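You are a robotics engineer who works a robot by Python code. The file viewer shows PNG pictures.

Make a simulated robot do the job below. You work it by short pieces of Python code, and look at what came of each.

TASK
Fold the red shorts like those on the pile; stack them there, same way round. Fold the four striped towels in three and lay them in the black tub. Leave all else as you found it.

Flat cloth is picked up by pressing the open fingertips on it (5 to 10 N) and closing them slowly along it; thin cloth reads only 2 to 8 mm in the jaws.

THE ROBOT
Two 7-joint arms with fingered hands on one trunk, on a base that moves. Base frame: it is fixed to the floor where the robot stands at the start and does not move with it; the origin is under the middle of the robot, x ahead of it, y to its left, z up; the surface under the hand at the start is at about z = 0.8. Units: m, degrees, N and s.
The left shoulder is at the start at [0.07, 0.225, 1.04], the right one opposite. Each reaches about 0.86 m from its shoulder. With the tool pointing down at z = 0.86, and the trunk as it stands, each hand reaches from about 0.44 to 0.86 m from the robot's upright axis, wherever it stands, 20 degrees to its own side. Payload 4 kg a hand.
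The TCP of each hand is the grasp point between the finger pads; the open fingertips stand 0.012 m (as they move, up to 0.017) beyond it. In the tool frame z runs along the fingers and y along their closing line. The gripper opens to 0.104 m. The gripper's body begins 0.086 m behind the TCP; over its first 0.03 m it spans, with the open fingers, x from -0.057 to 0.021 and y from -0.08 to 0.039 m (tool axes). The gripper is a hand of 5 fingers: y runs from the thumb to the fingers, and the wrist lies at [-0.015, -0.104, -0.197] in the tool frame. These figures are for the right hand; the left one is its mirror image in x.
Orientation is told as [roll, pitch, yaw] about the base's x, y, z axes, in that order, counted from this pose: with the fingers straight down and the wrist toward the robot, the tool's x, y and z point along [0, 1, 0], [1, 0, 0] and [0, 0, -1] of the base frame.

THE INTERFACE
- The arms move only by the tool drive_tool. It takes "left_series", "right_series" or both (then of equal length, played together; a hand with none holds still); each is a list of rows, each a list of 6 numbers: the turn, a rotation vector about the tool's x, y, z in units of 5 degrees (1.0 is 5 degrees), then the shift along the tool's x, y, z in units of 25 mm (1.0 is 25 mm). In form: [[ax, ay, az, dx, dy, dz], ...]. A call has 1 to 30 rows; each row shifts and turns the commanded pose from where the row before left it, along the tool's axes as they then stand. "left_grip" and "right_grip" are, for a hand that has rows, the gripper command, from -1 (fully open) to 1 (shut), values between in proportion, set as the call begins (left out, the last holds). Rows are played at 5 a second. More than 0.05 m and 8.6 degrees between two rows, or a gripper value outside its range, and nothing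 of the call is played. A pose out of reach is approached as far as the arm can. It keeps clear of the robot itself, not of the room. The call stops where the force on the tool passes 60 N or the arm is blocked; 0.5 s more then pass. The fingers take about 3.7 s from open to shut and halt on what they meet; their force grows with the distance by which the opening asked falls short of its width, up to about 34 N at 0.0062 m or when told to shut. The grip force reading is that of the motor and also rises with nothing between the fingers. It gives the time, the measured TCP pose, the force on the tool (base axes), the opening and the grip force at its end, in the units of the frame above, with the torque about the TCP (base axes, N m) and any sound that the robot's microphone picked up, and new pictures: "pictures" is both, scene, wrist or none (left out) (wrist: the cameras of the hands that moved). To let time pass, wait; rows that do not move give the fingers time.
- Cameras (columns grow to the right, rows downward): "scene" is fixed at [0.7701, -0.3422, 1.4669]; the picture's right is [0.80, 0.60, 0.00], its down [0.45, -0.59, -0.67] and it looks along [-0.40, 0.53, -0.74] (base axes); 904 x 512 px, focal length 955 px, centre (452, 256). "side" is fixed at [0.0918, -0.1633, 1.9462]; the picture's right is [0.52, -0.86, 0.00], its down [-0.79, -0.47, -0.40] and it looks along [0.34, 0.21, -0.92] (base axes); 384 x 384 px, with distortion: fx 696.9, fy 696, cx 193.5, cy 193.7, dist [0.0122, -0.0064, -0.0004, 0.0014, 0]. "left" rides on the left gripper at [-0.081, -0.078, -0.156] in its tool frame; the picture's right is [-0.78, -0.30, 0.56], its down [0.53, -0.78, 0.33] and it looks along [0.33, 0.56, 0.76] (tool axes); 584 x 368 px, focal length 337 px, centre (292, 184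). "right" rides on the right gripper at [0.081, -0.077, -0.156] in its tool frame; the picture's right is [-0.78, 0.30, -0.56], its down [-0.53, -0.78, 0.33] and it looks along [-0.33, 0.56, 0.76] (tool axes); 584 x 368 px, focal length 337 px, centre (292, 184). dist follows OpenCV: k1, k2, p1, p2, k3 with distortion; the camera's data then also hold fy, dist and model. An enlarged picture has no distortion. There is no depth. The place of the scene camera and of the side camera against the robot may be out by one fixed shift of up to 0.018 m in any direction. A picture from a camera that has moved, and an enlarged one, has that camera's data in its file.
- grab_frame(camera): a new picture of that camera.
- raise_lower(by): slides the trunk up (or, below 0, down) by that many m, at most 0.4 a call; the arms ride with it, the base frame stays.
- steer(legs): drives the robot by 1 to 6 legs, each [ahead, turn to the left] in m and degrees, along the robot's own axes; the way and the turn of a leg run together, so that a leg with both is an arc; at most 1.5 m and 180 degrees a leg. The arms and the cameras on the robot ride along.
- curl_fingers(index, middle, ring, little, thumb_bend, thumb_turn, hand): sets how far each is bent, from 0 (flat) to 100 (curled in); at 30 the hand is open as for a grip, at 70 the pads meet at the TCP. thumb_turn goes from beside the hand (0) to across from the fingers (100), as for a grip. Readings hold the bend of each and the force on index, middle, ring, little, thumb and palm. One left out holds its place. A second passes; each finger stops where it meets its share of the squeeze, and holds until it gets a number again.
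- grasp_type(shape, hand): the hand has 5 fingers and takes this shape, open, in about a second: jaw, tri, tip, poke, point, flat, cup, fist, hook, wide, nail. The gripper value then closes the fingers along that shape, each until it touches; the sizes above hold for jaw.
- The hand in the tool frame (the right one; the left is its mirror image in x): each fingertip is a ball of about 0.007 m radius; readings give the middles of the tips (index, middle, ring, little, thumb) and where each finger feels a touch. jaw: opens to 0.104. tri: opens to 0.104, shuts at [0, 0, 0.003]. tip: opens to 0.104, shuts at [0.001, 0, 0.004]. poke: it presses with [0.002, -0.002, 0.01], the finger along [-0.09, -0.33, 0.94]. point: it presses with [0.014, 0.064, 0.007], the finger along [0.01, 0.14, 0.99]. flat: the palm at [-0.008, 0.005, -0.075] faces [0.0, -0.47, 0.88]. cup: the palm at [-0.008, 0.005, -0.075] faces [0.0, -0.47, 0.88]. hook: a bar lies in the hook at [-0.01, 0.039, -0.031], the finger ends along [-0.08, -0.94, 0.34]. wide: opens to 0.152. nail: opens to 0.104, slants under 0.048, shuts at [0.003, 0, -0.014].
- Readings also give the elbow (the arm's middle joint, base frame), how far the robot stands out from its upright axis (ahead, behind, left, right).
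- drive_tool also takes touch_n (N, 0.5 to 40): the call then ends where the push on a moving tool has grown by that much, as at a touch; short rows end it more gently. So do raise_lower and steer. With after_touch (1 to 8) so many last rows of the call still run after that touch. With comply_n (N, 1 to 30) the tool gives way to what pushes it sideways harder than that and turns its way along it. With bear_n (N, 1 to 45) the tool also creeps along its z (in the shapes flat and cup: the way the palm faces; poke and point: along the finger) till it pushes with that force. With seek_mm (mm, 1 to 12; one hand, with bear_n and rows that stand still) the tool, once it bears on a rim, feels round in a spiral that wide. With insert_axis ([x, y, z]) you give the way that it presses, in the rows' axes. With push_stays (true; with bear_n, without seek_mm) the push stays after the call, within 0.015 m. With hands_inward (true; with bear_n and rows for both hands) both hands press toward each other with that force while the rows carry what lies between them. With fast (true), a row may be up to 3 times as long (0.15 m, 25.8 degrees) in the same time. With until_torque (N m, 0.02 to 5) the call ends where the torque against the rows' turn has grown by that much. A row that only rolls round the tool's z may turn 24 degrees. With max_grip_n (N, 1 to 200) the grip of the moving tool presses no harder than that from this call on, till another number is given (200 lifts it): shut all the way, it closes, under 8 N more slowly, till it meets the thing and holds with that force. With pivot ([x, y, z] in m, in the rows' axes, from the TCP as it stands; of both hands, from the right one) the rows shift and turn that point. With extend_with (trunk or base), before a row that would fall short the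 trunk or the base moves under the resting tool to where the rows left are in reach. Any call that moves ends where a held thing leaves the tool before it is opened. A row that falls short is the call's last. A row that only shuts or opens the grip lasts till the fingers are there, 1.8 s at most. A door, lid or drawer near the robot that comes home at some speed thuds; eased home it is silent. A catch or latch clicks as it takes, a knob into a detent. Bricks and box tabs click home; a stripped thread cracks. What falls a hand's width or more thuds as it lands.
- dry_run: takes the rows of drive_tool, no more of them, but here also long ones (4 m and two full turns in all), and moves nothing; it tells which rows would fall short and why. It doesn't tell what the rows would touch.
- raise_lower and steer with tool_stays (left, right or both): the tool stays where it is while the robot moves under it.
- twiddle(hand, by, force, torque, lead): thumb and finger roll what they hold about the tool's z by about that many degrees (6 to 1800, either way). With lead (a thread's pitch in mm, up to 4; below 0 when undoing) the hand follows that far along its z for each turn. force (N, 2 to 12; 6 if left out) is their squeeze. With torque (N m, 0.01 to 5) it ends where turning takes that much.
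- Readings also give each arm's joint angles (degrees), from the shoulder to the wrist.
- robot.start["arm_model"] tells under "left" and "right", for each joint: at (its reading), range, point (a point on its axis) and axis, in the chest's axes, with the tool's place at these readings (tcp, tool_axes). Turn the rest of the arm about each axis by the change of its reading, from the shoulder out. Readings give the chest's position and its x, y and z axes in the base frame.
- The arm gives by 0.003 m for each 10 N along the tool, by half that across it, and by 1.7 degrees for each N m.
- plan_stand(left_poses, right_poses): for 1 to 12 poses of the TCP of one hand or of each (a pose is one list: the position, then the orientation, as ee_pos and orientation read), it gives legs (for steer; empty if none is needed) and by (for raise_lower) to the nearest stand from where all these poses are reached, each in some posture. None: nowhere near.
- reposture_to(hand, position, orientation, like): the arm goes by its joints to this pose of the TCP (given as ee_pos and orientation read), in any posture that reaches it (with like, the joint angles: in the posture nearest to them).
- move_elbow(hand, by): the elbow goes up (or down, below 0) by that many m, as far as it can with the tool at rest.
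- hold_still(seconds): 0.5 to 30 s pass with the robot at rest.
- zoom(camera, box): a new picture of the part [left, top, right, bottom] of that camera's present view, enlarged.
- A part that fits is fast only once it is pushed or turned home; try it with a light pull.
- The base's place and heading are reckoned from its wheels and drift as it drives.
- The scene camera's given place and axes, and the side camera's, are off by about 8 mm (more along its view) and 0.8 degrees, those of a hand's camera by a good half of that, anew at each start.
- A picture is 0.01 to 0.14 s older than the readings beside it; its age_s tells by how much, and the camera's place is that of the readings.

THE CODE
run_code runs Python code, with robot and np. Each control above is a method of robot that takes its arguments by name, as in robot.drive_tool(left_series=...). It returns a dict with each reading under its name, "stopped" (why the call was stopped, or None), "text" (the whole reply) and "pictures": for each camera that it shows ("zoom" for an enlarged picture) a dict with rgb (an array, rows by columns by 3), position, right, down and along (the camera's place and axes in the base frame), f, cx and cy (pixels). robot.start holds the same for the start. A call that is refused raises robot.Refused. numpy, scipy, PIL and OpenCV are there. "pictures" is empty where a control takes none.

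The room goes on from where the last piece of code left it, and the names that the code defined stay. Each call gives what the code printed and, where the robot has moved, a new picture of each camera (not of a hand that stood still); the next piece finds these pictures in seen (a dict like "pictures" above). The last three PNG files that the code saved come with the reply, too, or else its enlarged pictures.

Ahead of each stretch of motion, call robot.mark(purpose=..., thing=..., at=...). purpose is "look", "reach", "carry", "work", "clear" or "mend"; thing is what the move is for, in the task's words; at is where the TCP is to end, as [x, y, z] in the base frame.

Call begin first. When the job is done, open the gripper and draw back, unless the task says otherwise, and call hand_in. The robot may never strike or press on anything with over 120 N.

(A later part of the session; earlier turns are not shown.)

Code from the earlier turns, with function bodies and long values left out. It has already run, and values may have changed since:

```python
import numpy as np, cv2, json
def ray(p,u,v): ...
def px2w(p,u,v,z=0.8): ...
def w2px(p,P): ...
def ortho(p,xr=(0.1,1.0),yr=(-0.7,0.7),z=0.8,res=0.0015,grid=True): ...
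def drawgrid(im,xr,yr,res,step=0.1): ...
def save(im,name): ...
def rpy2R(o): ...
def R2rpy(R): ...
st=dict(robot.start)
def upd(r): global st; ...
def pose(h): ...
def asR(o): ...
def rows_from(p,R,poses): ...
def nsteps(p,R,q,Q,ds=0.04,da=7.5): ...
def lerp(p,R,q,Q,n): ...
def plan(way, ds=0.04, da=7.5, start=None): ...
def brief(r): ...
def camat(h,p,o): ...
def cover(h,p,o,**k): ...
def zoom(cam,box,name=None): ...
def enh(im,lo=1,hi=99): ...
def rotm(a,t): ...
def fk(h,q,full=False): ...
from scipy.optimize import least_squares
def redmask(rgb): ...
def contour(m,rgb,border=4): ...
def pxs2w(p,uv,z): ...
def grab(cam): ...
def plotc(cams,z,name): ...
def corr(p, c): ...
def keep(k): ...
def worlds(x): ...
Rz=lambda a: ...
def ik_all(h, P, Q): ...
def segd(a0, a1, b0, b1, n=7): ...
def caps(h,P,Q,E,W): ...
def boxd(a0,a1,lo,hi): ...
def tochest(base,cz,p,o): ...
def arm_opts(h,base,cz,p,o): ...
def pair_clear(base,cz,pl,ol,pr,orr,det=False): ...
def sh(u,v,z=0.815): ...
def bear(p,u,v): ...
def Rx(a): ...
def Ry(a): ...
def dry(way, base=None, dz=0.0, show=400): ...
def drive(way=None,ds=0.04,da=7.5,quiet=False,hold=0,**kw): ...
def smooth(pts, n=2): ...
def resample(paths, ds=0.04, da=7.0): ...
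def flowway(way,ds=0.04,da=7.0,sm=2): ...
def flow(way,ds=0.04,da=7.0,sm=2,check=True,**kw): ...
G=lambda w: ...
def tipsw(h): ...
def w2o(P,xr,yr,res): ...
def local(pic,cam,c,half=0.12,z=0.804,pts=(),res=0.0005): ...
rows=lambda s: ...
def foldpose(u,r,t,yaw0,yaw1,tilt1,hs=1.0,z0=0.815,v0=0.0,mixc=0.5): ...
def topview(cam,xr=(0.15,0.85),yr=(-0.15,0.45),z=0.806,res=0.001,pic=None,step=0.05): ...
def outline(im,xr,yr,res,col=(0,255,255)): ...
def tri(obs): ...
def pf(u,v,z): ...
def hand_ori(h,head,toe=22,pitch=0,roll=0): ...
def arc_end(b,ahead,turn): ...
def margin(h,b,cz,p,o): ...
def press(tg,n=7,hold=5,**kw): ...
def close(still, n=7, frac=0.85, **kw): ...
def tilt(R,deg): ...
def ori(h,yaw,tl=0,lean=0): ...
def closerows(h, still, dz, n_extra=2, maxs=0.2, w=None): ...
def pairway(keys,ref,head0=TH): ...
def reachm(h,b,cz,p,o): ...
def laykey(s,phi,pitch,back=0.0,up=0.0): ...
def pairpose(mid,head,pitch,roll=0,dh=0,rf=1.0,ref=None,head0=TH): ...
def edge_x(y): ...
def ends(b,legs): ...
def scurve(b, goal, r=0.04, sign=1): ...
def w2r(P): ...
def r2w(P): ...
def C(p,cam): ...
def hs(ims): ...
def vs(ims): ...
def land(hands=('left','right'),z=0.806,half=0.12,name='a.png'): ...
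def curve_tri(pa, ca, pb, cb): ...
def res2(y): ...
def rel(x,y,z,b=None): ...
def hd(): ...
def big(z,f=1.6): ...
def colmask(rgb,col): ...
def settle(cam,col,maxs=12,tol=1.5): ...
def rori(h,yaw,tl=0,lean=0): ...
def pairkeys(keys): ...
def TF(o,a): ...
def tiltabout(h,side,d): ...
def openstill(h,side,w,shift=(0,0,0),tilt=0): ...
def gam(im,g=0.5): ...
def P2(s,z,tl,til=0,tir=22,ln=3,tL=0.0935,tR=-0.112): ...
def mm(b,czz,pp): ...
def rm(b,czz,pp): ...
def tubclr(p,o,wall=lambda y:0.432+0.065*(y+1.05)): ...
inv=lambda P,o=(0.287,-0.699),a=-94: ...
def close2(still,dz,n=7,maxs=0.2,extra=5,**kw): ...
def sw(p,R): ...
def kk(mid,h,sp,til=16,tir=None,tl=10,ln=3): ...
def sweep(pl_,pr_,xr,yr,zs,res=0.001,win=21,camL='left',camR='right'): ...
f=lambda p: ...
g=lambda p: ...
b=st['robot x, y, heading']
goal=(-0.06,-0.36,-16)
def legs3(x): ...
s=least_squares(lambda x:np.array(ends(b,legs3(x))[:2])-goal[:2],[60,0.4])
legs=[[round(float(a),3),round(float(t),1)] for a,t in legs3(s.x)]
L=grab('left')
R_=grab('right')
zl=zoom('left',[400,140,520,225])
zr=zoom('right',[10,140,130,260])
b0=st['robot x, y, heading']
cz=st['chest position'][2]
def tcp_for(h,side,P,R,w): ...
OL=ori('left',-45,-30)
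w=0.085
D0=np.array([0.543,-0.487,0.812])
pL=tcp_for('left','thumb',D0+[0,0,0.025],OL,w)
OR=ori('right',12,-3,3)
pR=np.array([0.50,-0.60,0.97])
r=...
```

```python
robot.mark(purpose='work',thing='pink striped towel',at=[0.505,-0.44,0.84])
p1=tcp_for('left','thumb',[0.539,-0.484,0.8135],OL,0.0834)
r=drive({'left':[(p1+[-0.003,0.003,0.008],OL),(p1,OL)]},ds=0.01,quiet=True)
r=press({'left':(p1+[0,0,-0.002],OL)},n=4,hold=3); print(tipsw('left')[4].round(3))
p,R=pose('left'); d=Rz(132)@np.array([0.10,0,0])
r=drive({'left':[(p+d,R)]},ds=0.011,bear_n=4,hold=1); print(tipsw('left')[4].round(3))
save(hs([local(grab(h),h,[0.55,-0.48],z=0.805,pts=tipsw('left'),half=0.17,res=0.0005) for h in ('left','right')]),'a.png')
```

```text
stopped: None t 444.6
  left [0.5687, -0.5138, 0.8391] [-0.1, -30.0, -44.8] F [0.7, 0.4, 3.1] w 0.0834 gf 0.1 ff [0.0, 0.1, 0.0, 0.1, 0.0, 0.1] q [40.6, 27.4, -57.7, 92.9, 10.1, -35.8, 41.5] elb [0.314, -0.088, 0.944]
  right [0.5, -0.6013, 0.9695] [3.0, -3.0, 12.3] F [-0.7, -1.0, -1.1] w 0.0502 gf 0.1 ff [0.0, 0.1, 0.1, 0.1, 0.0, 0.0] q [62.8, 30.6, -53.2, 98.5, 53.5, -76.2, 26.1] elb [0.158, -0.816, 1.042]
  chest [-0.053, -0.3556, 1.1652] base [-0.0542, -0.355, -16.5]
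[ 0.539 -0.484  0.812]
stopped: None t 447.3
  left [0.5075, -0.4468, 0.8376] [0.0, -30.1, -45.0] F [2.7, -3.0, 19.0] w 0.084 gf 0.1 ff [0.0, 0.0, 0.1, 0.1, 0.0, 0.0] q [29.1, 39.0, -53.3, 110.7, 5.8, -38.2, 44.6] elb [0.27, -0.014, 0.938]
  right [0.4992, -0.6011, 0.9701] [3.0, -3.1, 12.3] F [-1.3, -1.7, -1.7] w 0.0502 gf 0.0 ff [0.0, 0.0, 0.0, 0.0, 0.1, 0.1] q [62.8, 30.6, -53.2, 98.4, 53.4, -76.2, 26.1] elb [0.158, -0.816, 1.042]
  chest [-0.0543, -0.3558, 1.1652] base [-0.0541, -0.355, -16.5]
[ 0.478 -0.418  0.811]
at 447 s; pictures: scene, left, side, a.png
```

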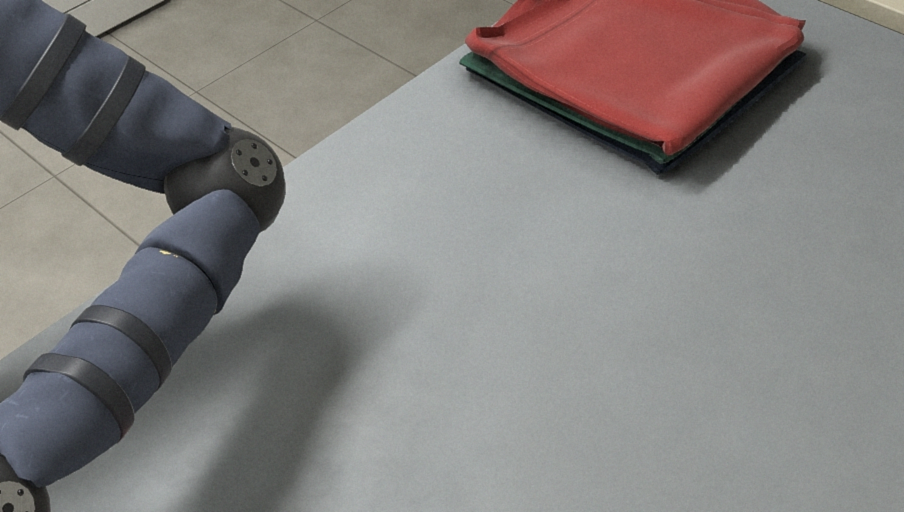

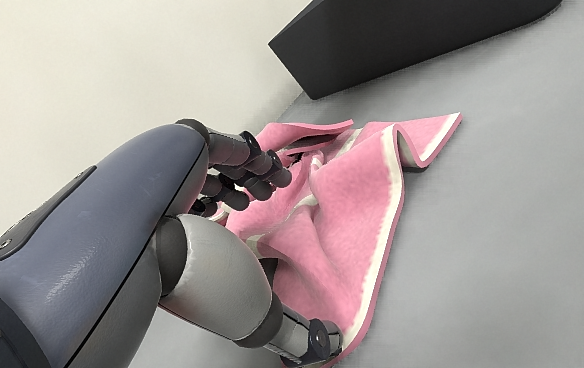

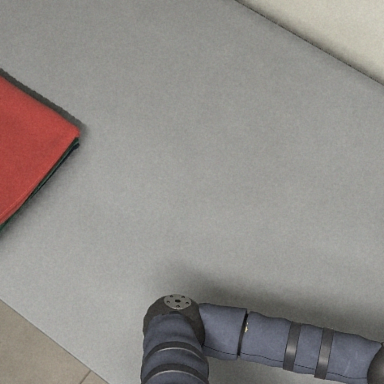

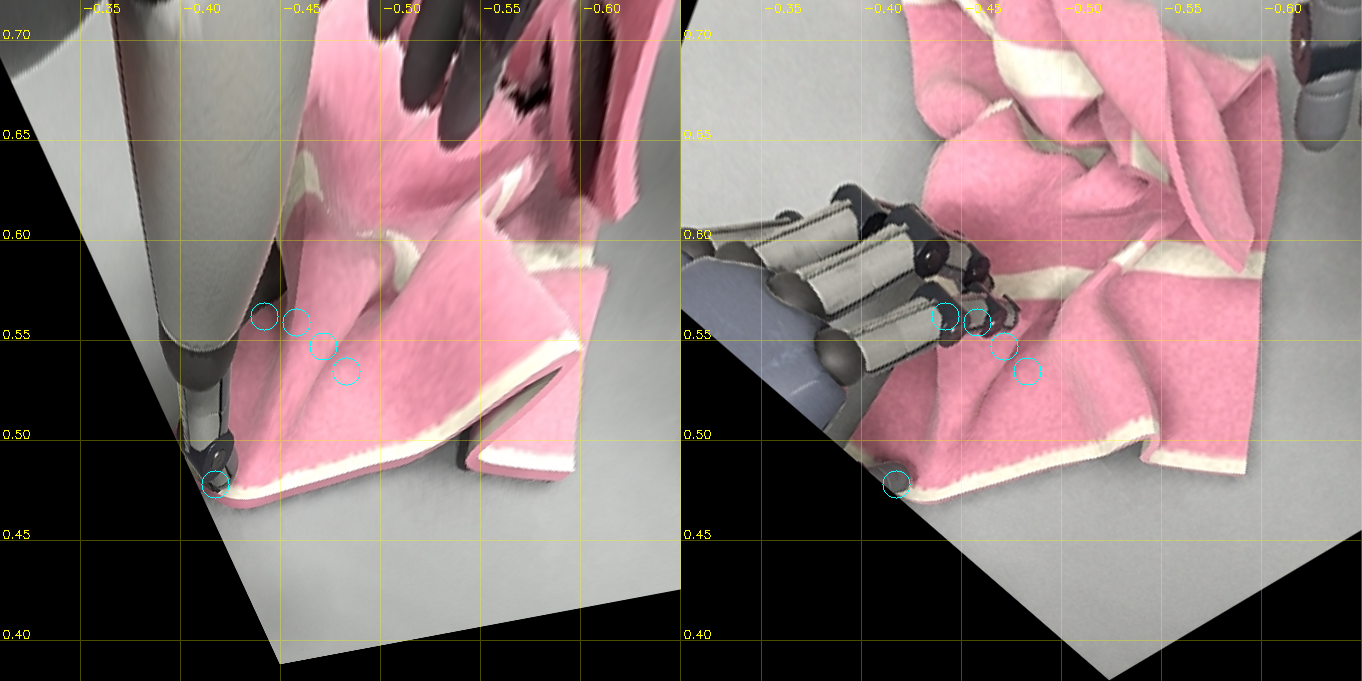

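```python
robot.mark(purpose='reach',thing='pink striped towel',at=[0.51,-0.49,0.815])
p,R=pose('left')
OL=ori('left',-32,-2.5,3); OR=ori('right',14,-2.5,3)
pL=np.array([0.495,-0.405,0.875]); pR=np.array([0.505,-0.565,0.875])
print(pair_clear(b0,cz,pL,OL,pR,OR))
r=flow({'left':[(p+[-0.005,0.005,0.03],R),(pL,OL)],'right':[(pR+[0,-0.03,0.06],OR),(pR,OR)]},ds=0.02,hold=1,left_grip=G(0.055),right_grip=G(0.055))
L=grab('left');R_=grab('right')
save(hs([local(p_,h,[0.53,-0.48],z=0.805,pts=list(tipsw('left'))+list(tipsw('right')),half=0.17,res=0.0005) for h,p_ in (('left',L),('right',R_))]),'a.png')
```

```text
0.03549652599604855
stopped: None t 449.6
  left [0.4943, -0.4034, 0.8638] [-2.7, -2.5, -31.8] F [0.5, 0.9, -0.8] w 0.0545 gf 0.1 ff [0.0, 0.1, 0.0, 0.0, 0.0, 0.0] q [43.6, 37.6, -53.0, 113.3, 33.1, -75.9, 44.3] elb [0.321, -0.036, 0.978]
  right [0.5058, -0.5647, 0.8753] [3.1, -2.5, 13.6] F [0.2, -0.9, -0.4] w 0.0536 gf 0.0 ff [0.2, 0.0, 0.0, 0.1, 0.0, 0.1] q [55.1, 26.5, -58.9, 94.4, 44.9, -67.1, 27.1] elb [0.154, -0.791, 1.001]
  chest [-0.0529, -0.3555, 1.1657] base [-0.0542, -0.355, -16.5]
at 450 s; pictures: scene, right, left, side, a.png
```

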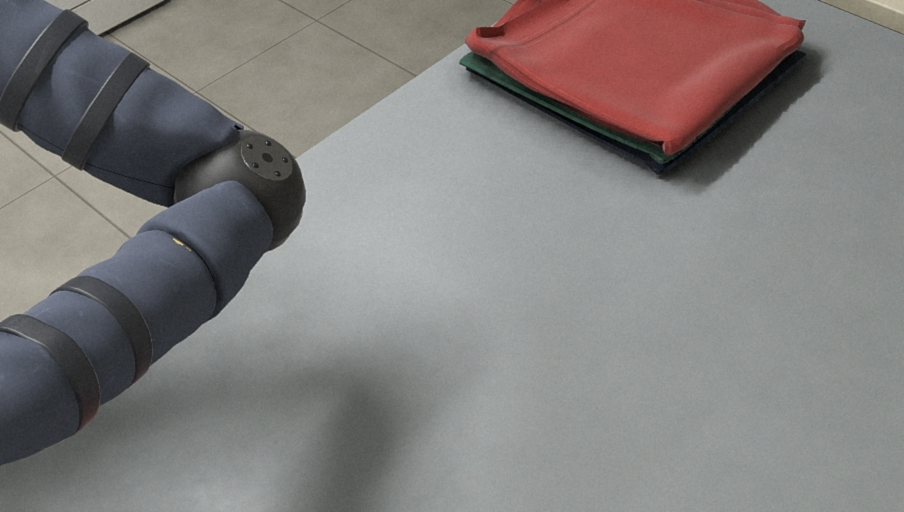

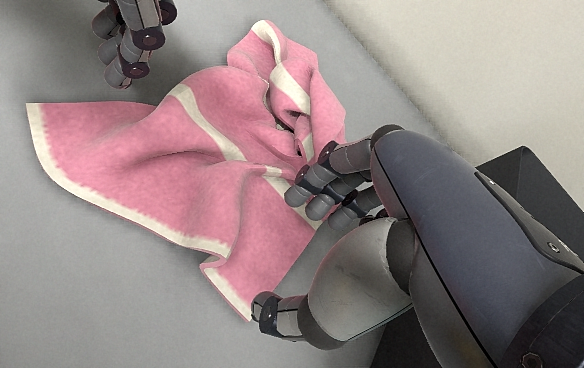

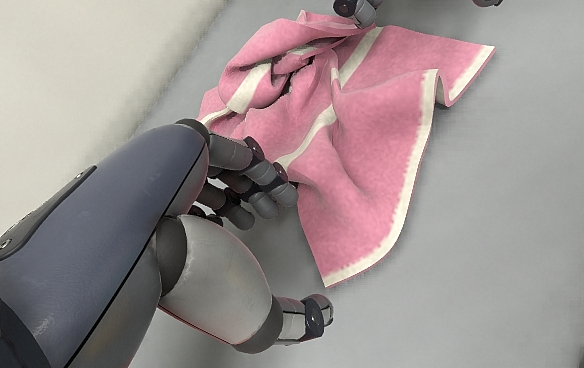

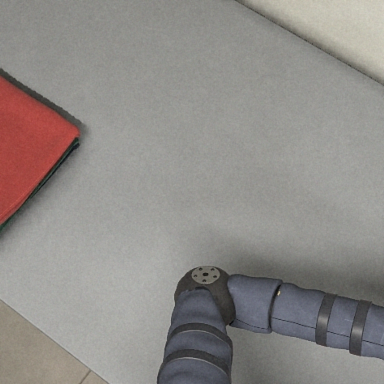

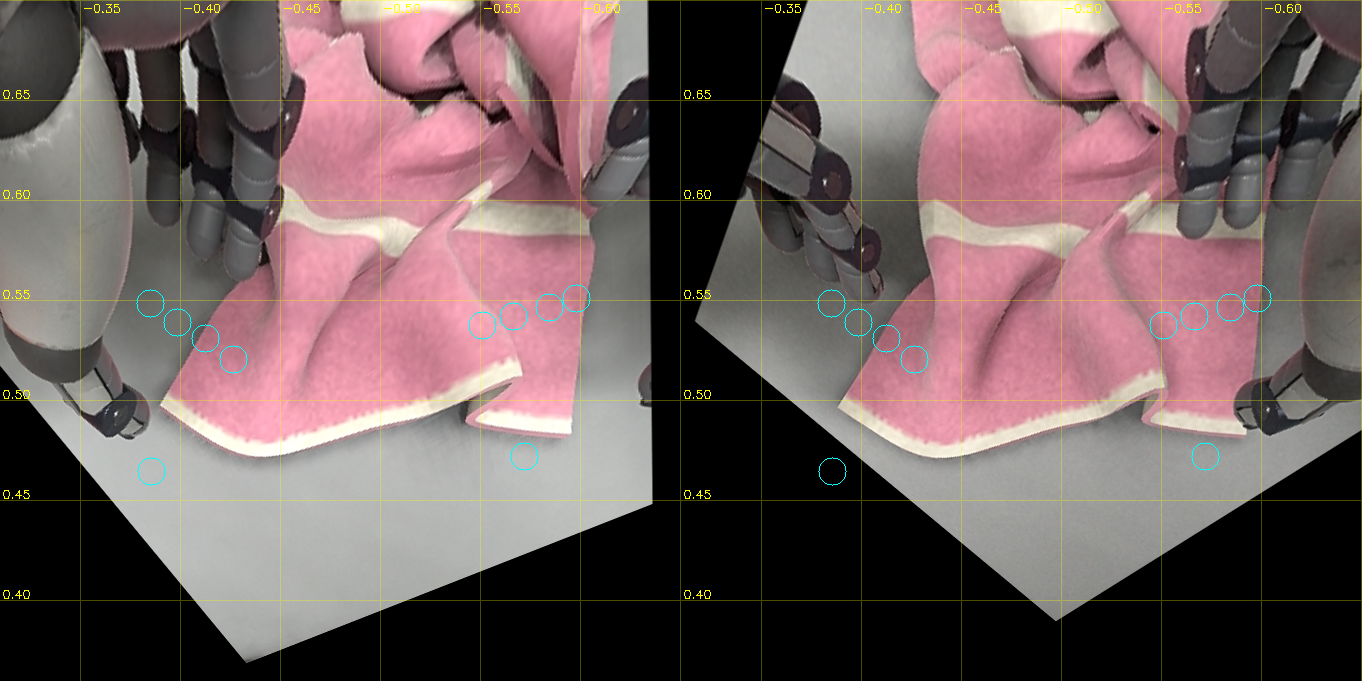

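```python
w=0.05
OL=ori('left',-28,-2.5,3); OR=ori('right',3,-2.5,3)
gl=tcp_for('left','thumb',[0.472,-0.402,0.808],OL,w); gr=tcp_for('right','thumb',[0.471,-0.574,0.808],OR,w)
print(gl,gr,pair_clear(b0,cz,gl,OL,gr,OR),pair_clear(b0,cz,gl+Rz(-28)@np.array([0.022,0,0]),ori('left',-28,-6,3),gr+[0.022,0,0],ori('right',3,-6,3)))
r=drive({'left':[(gl+[0,0,0.022],OL)],'right':[(gr+[0,0,0.022],OR)]},ds=0.015,hold=1,left_grip=G(w),right_grip=G(w))
land(z=0.804,half=0.08)
```

```text
[ 0.502 -0.418  0.812] [ 0.504 -0.572  0.812] 0.00656010429734627 0.0020927424912663972
stopped: None t 450.6
  left [0.5018, -0.4179, 0.8333] [-3.1, -2.5, -28.1] F [-0.6, -0.1, 0.4] w 0.0502 gf 0.0 ff [0.0, 0.1, 0.0, 0.0, 0.0, 0.0] q [41.5, 33.9, -54.5, 108.7, 27.2, -74.3, 47.6] elb [0.316, -0.054, 0.962]
  right [0.5048, -0.5729, 0.8341] [2.9, -2.7, 3.3] F [0.4, -0.9, 1.8] w 0.0496 gf 0.0 ff [0.0, 0.1, 0.0, 0.1, 0.0, 0.0] q [50.1, 25.5, -59.6, 94.1, 33.4, -67.1, 38.4] elb [0.143, -0.782, 0.978]
  chest [-0.0526, -0.3558, 1.1657] base [-0.0542, -0.355, -16.5]
at 451 s; pictures: scene, right, left, side, a.png
```

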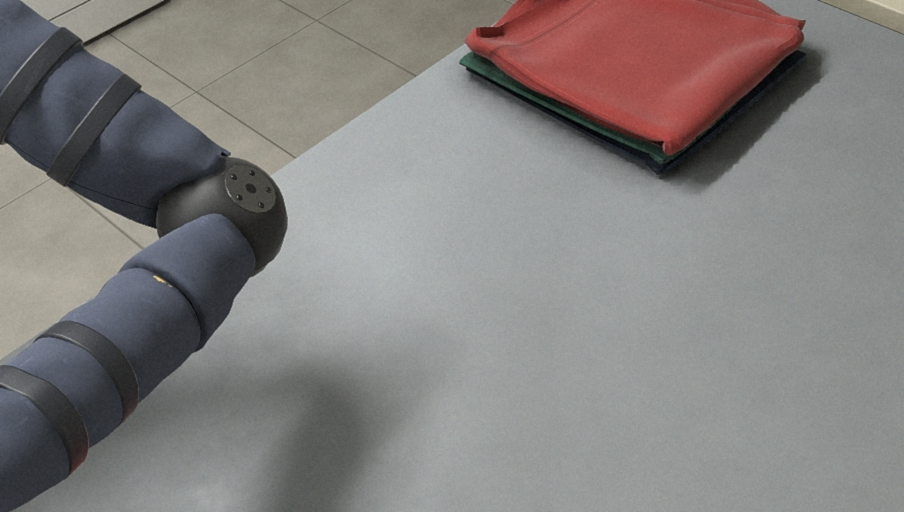

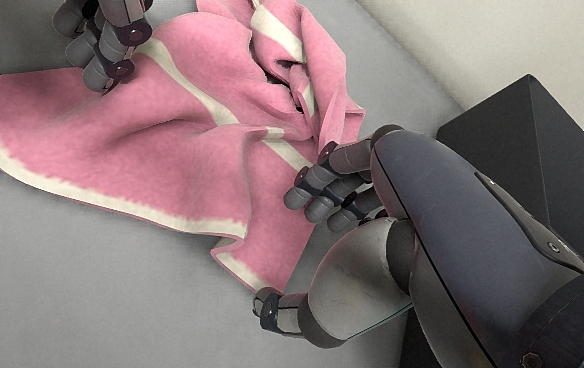

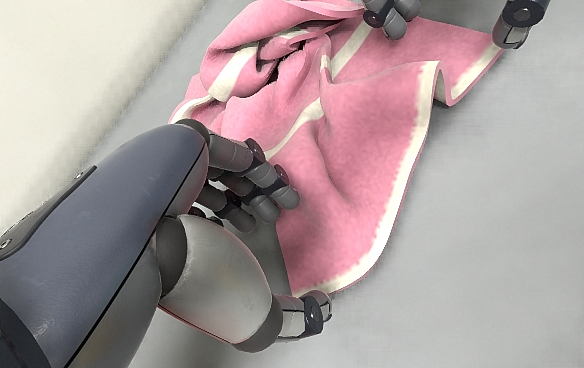

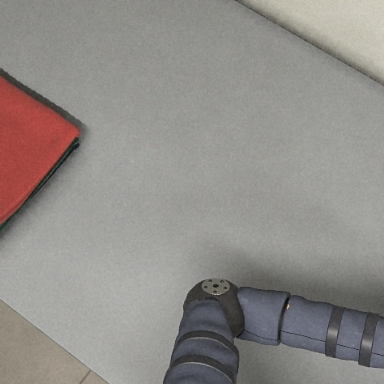

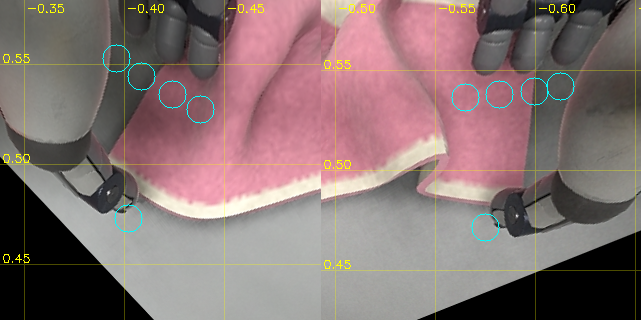

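```python
OL=ori('left',-32,-2.2,3); OR=ori('right',6,-2.2,3)
gl=tcp_for('left','thumb',[0.4735,-0.4005,0.811],OL,w); gr=tcp_for('right','thumb',[0.471,-0.576,0.811],OR,w)
r=drive({'left':[(gl+[0,0,0.006],OL)],'right':[(gr+[0,0,0.006],OR)]},ds=0.012,quiet=True)
r=press({'left':(gl,OL),'right':(gr,OR)},n=8)
print(tipsw('left')[:,2].round(4),tipsw('right')[:,2].round(4))
```

```text
stopped: None t 453.1
  left [0.5019, -0.4182, 0.8132] [-2.8, -2.4, -32.1] F [0.7, 0.4, 8.0] w 0.0502 gf 0.2 ff [0.1, 0.1, 0.0, 0.0, 0.9, 0.0] q [41.1, 34.8, -56.3, 106.0, 28.7, -68.7, 44.0] elb [0.314, -0.049, 0.961]
  right [0.5058, -0.5722, 0.8125] [2.9, -2.5, 5.8] F [0.7, -3.3, 7.8] w 0.049 gf 0.0 ff [0.0, 0.0, 0.0, 0.0, 3.9, 0.1] q [48.9, 25.2, -60.3, 91.0, 34.4, -63.0, 34.8] elb [0.14, -0.779, 0.972]
  chest [-0.0546, -0.3553, 1.1653] base [-0.0542, -0.355, -16.5]
[0.811 0.81  0.813 0.825 0.809] [0.81  0.809 0.812 0.824 0.808]
at 453 s; pictures: scene, right, left, side
```

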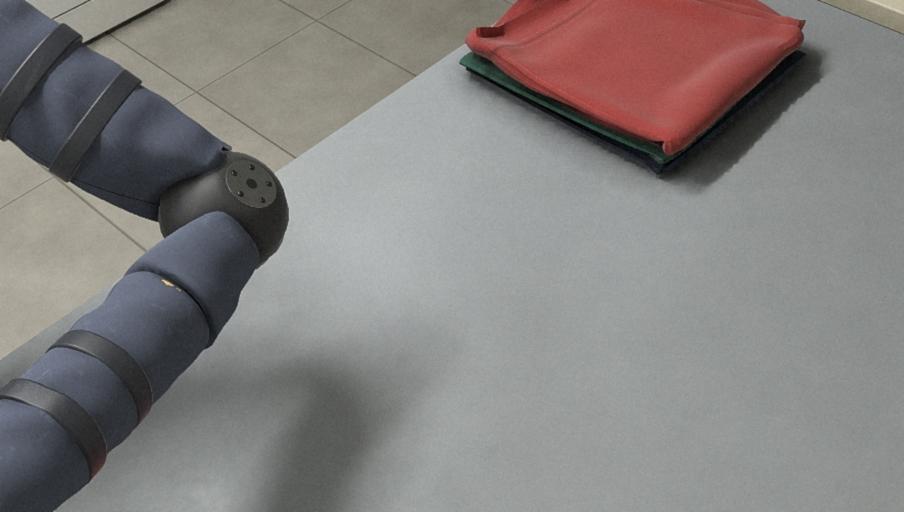

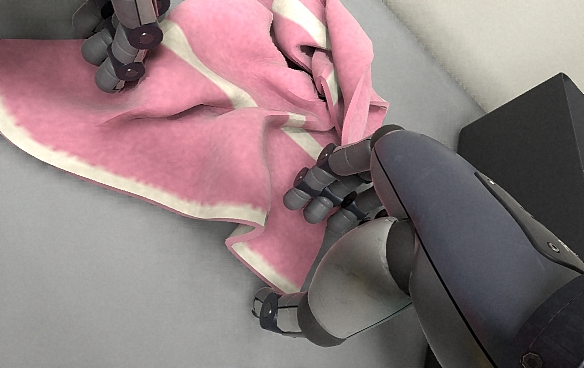

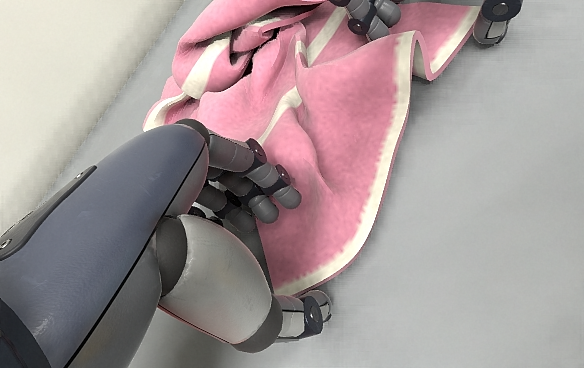

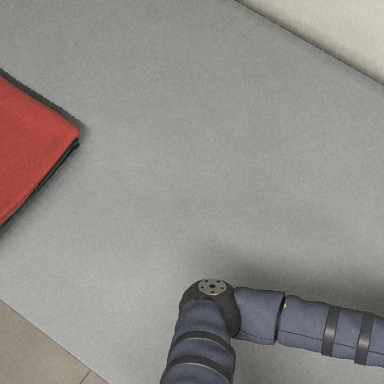

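```python
r=close2({'left':'fingers','right':'fingers'},{'left':0.0024,'right':0.002},n=8,max_grip_n=15)
save(hs([big(zoom('left',[200,150,460,360]),1.3),big(zoom('right',[124,150,384,360]),1.3)]),'a.png')
save(hs([big(zoom('left',[360,0,560,120]),1.3),big(zoom('right',[20,0,220,130]),1.3)]),'b.png')
```

```text
stopped: None t 456.0
  left [0.5201, -0.4299, 0.8144] [-3.2, -7.2, -31.9] F [0.6, -0.8, 7.8] w 0.0 gf 15.2 ff [0.0, 0.0, 0.0, 0.1, 0.0, 0.0] q [40.3, 33.7, -55.9, 103.9, 24.7, -63.9, 44.4] elb [0.312, -0.054, 0.956]
  right [0.5264, -0.5686, 0.8136] [3.2, -6.5, 5.7] F [0.1, -0.1, 6.6] w 0.0 gf 14.7 ff [0.0, 0.0, 0.0, 0.1, 1.5, 0.0] q [48.5, 23.7, -59.8, 88.4, 31.7, -58.5, 34.8] elb [0.143, -0.772, 0.968]
  chest [-0.0544, -0.355, 1.1653] base [-0.0541, -0.355, -16.5]
at 456 s; pictures: scene, right, left, side, a.png, b.png
```

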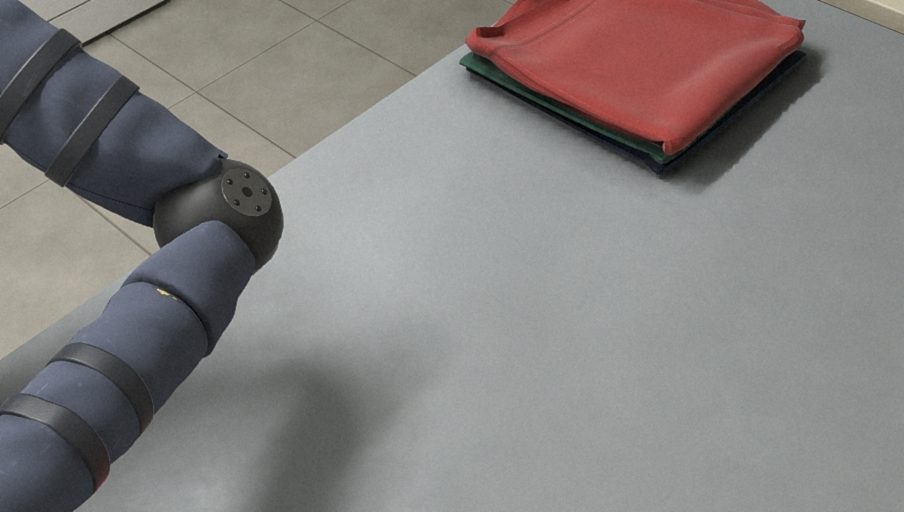

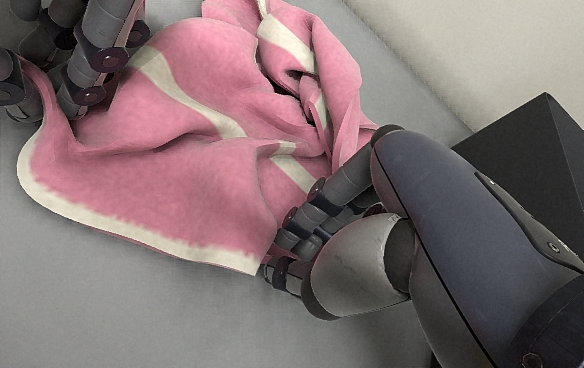

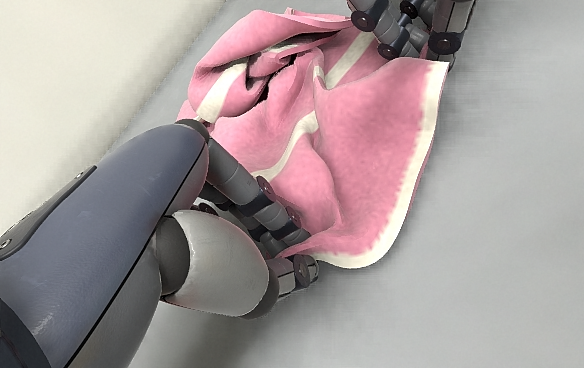

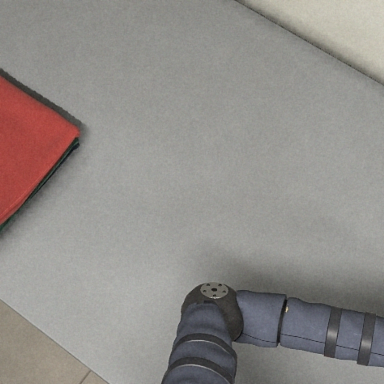

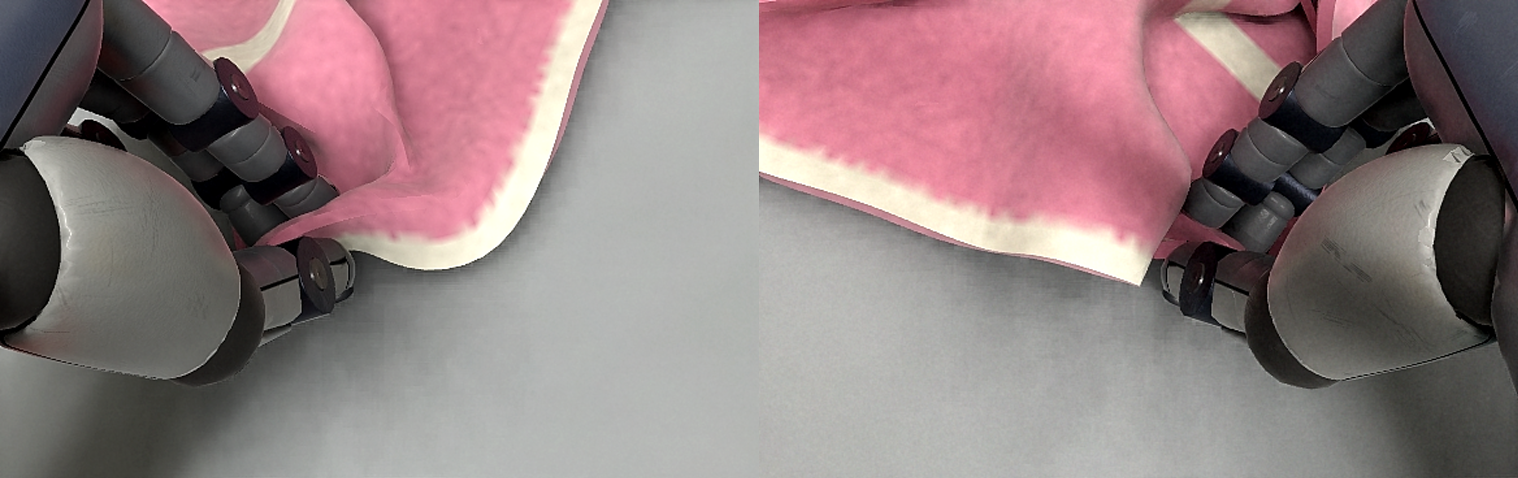

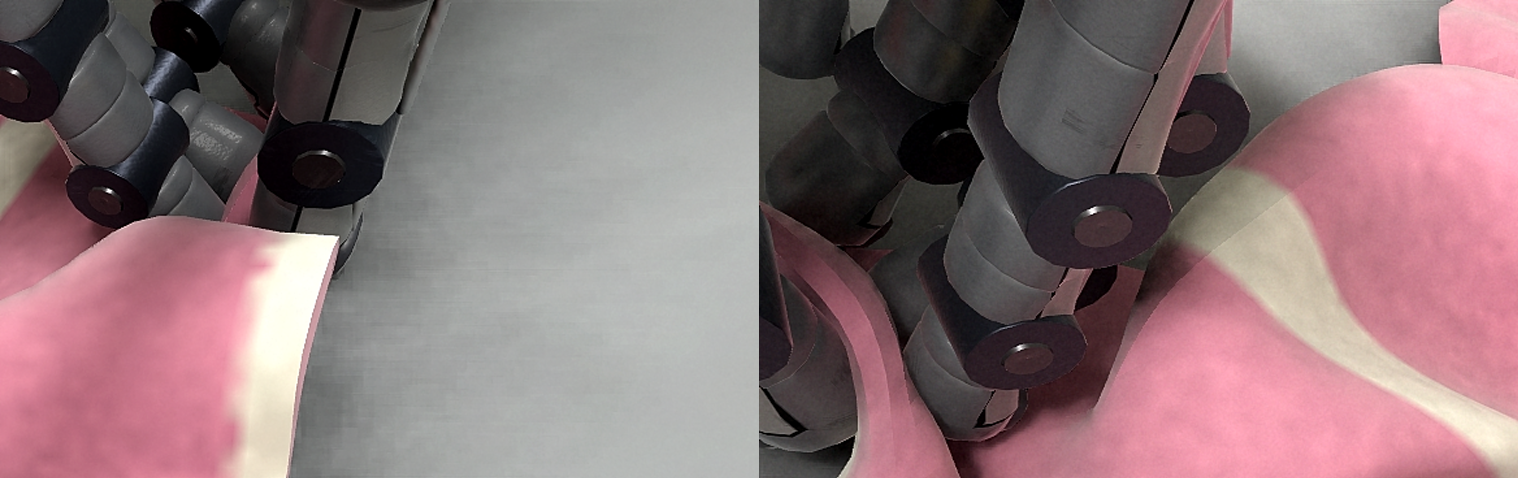

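```python
robot.mark(purpose='work',thing='pink striped towel',at=rel(0.48,0.03,1.26).round(3).tolist())
H=hd()
keys=[kk([0.535,-0.50,0.87],-2,0.085,24,10,-7),kk([0.555,-0.50,1.0],-8,0.104,14,14,-10)]
r=flow(pairkeys(keys),ds=0.025,hold=1)
```

```text
stopped: None t 458.5
  left [0.5708, -0.3973, 0.9968] [-3.0, -9.5, -21.6] F [0.1, -0.1, 0.7] w 0.0 gf 14.9 ff [0.0, 0.1, 0.1, 0.0, 0.0, 0.0] q [57.6, 34.3, -45.9, 108.0, 35.6, -85.9, 46.0] elb [0.364, -0.065, 1.027]
  right [0.5418, -0.6034, 0.9936] [3.0, -9.6, 6.3] F [1.0, -0.5, -0.5] w 0.0 gf 15.1 ff [0.0, 0.1, 0.1, 0.0, 0.1, 0.1] q [64.3, 27.4, -52.5, 94.6, 46.1, -72.9, 30.6] elb [0.173, -0.803, 1.047]
  chest [-0.0527, -0.3557, 1.1659] base [-0.0542, -0.355, -16.5]
at 459 s; pictures: scene, right, left, side
```

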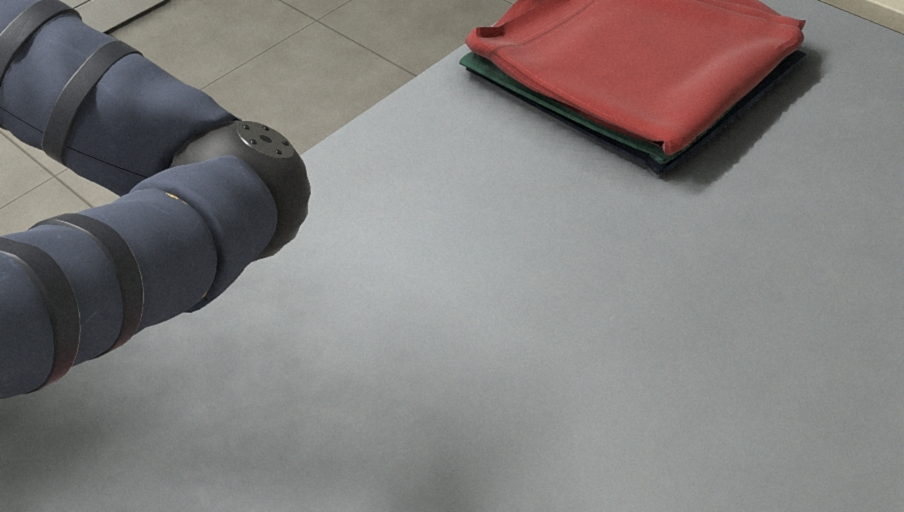

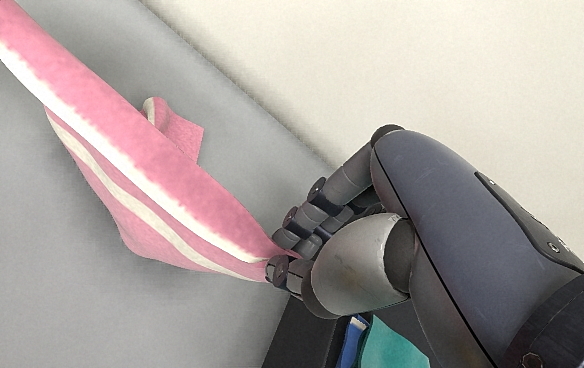

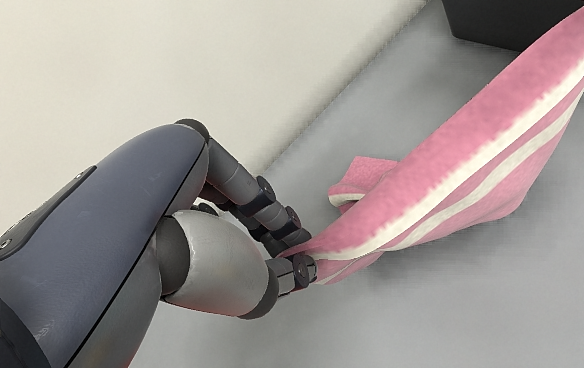

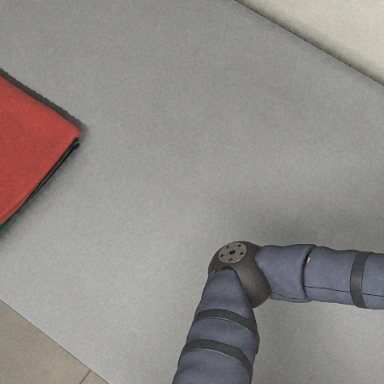

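```python
keys=[kk([0.53,-0.48,1.16],-12,0.107,12,12,-18),kk(rel(0.47,0.06,1.28),H,0.108,12,12,-25)]
r=flow(pairkeys(keys),ds=0.03,hold=3)
```

```text
stopped: None t 462.1
  left [0.4437, -0.3279, 1.2795] [-2.8, -25.2, -28.9] F [-0.9, 0.8, -0.4] w 0.0 gf 14.9 ff [0.0, 0.0, 0.1, 0.0, 0.0, 0.0] q [95.2, 47.5, -38.6, 123.9, 69.7, -100.3, 52.6] elb [0.367, -0.002, 1.202]
  right [0.3828, -0.5328, 1.2796] [2.8, -24.9, -4.5] F [1.0, 0.8, -2.0] w 0.0 gf 14.8 ff [0.1, 0.1, 0.0, 0.0, 0.0, 0.0] q [105.7, 28.6, -54.0, 119.2, 62.5, -102.7, 67.7] elb [0.178, -0.811, 1.258]
  chest [-0.0527, -0.3557, 1.1656] base [-0.0542, -0.355, -16.5]
at 462 s; pictures: scene, right, left, side
```

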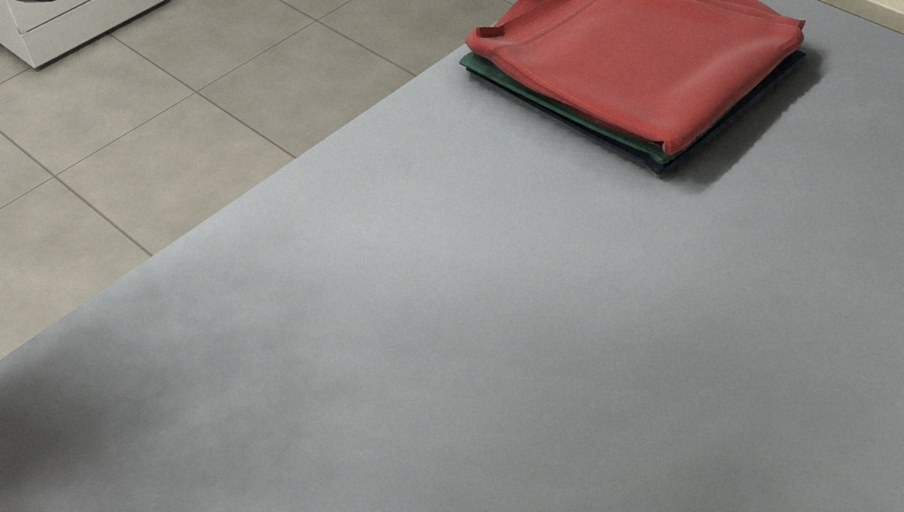

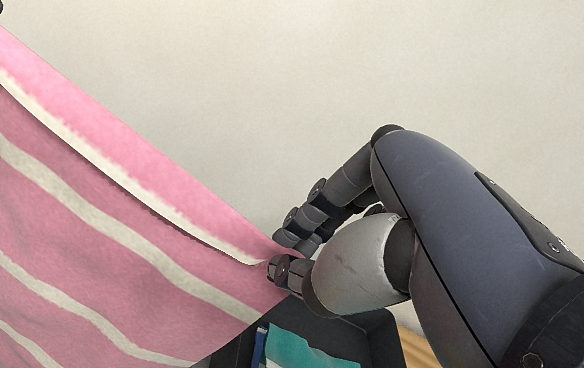

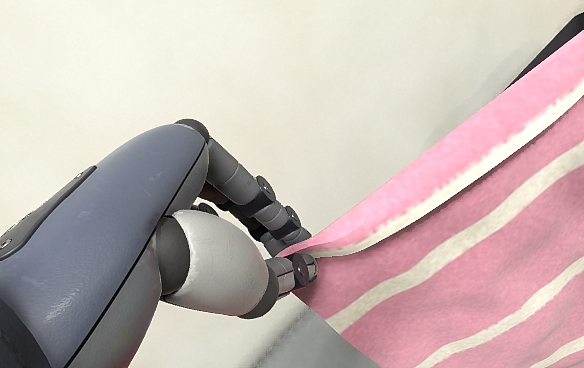

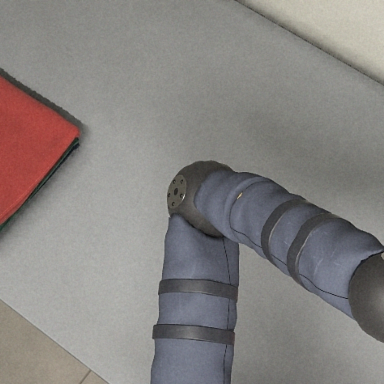

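```python
b=st['robot x, y, heading']; goal=(-0.385,-0.205,-5)
def legs2(x): return [[-0.10,x[0]],[x[1],goal[2]-b[2]-x[0]]]
s=least_squares(lambda x:np.array(ends(b,legs2(x))[:2])-goal[:2],[-15,-0.25]); legs=[[round(float(a),3),round(float(t),1)] for a,t in legs2(s.x)]; print(legs)
r=upd(robot.steer(legs=legs)); brief(r)
```

```text
[[-0.1, -24.1], [-0.269, 35.6]]
stopped: None t 468.6
  left [0.0886, -0.0694, 1.2795] [-2.7, -25.1, -16.9] F [0.1, 1.8, -1.5] w 0.0 gf 15.1 ff [0.0, 0.0, 0.0, 0.1, 0.0, 0.0] q [95.2, 47.5, -38.6, 123.9, 69.8, -100.4, 52.4] elb [-0.053, 0.232, 1.203]
  right [0.0727, -0.2824, 1.2804] [2.8, -25.0, 7.6] F [1.7, 0.7, -0.9] w 0.0 gf 14.7 ff [0.0, 0.0, 0.0, 0.0, 0.0, 0.0] q [105.7, 28.5, -54.0, 119.1, 62.3, -102.7, 67.7] elb [-0.068, -0.598, 1.257]
  chest [-0.3906, -0.2006, 1.1656] base [-0.3899, -0.205, -4.7]
at 469 s; pictures: scene, right, left, side
```

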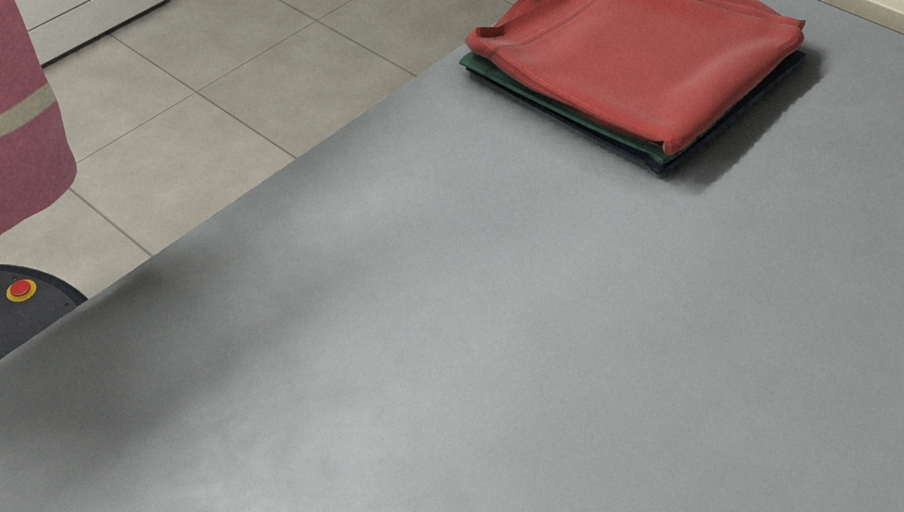

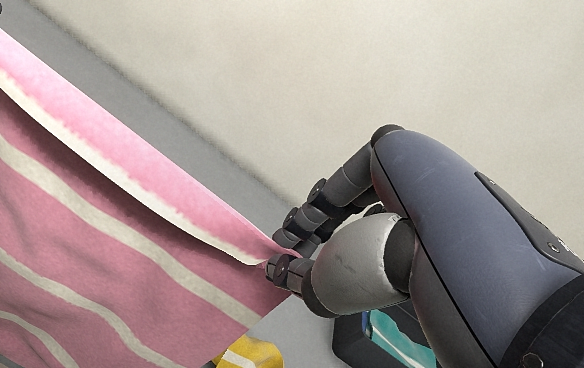

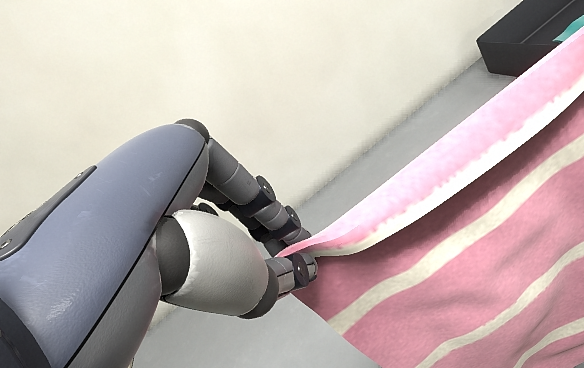

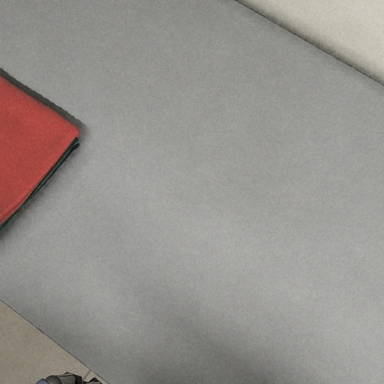

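```python
b0=st['robot x, y, heading']; cz=st['chest position'][2]; H=hd()
for x in (0.36,0.38,0.40,0.42): print(x,[round(margin(h,b0,c,rel(x,y,0.813),rori(h,yw,-2.3,3)),3) for c in (cz,1.24) for h,y,yw in (('left',0.16,-10),('right',-0.06,12))])
keys=[kk(rel(0.47,0.055,1.07),H,0.108,12,12,-25),kk(rel(0.59,0.055,0.99),H,0.108,11,11,-25),kk(rel(0.77,0.055,0.865),H,0.108,10,10,-24)]
print(dry(flowway(pairkeys(keys))))
upd(robot.hold_still(seconds=1.5))
r=flow(pairkeys(keys),ds=0.03,hold=1)
```

```text
0.36 [0.006, 0.023, 0.041, 0.056]
0.38 [0.015, 0.032, 0.05, 0.065]
0.4 [0.026, 0.042, 0.059, 0.074]
0.42 [0.037, 0.053, 0.069, 0.083]
every row is in reach
stopped: None t 477.7
  left [0.3914, -0.106, 0.8654] [-2.8, -24.1, -14.7] F [1.4, 0.9, 0.1] w 0.0 gf 14.6 ff [0.0, 0.1, 0.0, 0.0, 0.0, 0.0] q [58.6, 28.1, -62.5, 66.7, 28.2, -33.5, 40.5] elb [-0.03, 0.135, 1.018]
  right [0.3729, -0.3206, 0.865] [3.2, -23.9, 5.4] F [0.2, 3.3, 0.1] w 0.0 gf 14.6 ff [0.0, 0.0, 0.0, 0.1, 0.1, 0.0] q [68.9, 18.5, -82.4, 62.4, 21.1, -35.5, 64.4] elb [-0.048, -0.542, 1.054]
  chest [-0.3895, -0.2014, 1.1666] base [-0.39, -0.205, -4.7]
at 478 s; pictures: scene, right, left, side
```

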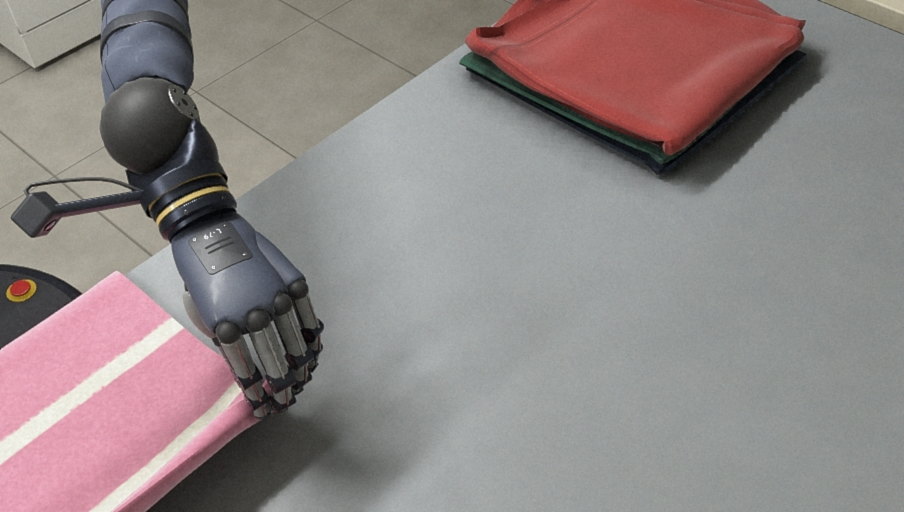

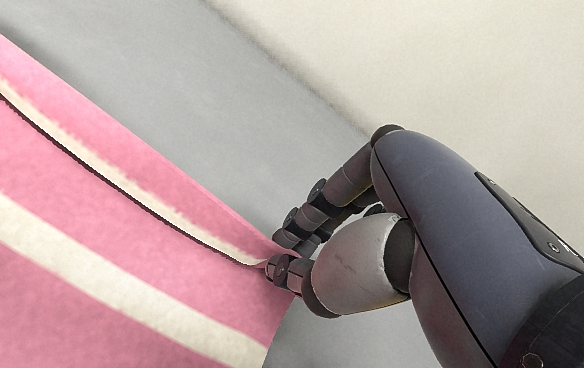

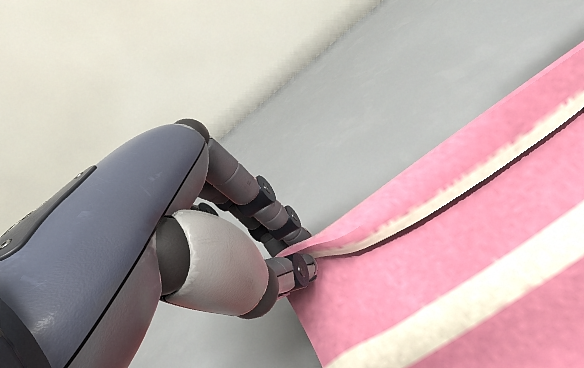

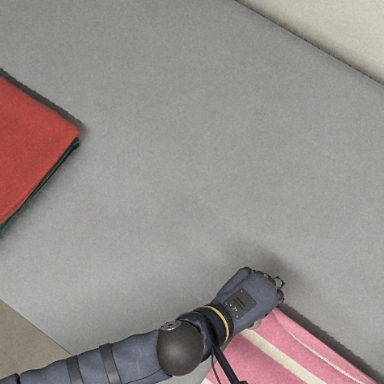

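```python
r=upd(robot.steer(legs=[[0.24,0]])); brief(r)
sd=grab('side'); sc=grab('scene')
save(hs([topview('side',(0.1,0.75),(-0.45,0.1),pic=sd),topview('scene',(0.1,0.75),(-0.45,0.1),pic=sc)]),'a.png')
save(hs([topview('left',(0.1,0.75),(-0.45,0.1)),topview('right',(0.1,0.75),(-0.5,0.05))]),'b.png')
```

```text
stopped: None t 480.8
  left [0.634, -0.1238, 0.8647] [-2.8, -24.0, -14.5] F [1.1, -0.5, 1.3] w 0.0 gf 15.4 ff [0.1, 0.2, 0.0, 0.0, 0.0, 0.0] q [58.6, 28.1, -62.5, 66.7, 28.2, -33.5, 40.5] elb [0.211, 0.115, 1.018]
  right [0.6164, -0.3386, 0.8645] [3.3, -23.9, 5.5] F [1.2, 2.7, -0.1] w 0.0 gf 15.3 ff [0.1, 0.1, 0.0, 0.0, 0.0, 0.1] q [68.9, 18.4, -82.4, 62.4, 21.2, -35.5, 64.4] elb [0.196, -0.561, 1.054]
  chest [-0.1463, -0.2222, 1.1665] base [-0.1484, -0.2239, -4.3]
at 481 s; pictures: scene, right, left, side, a.png, b.png
```

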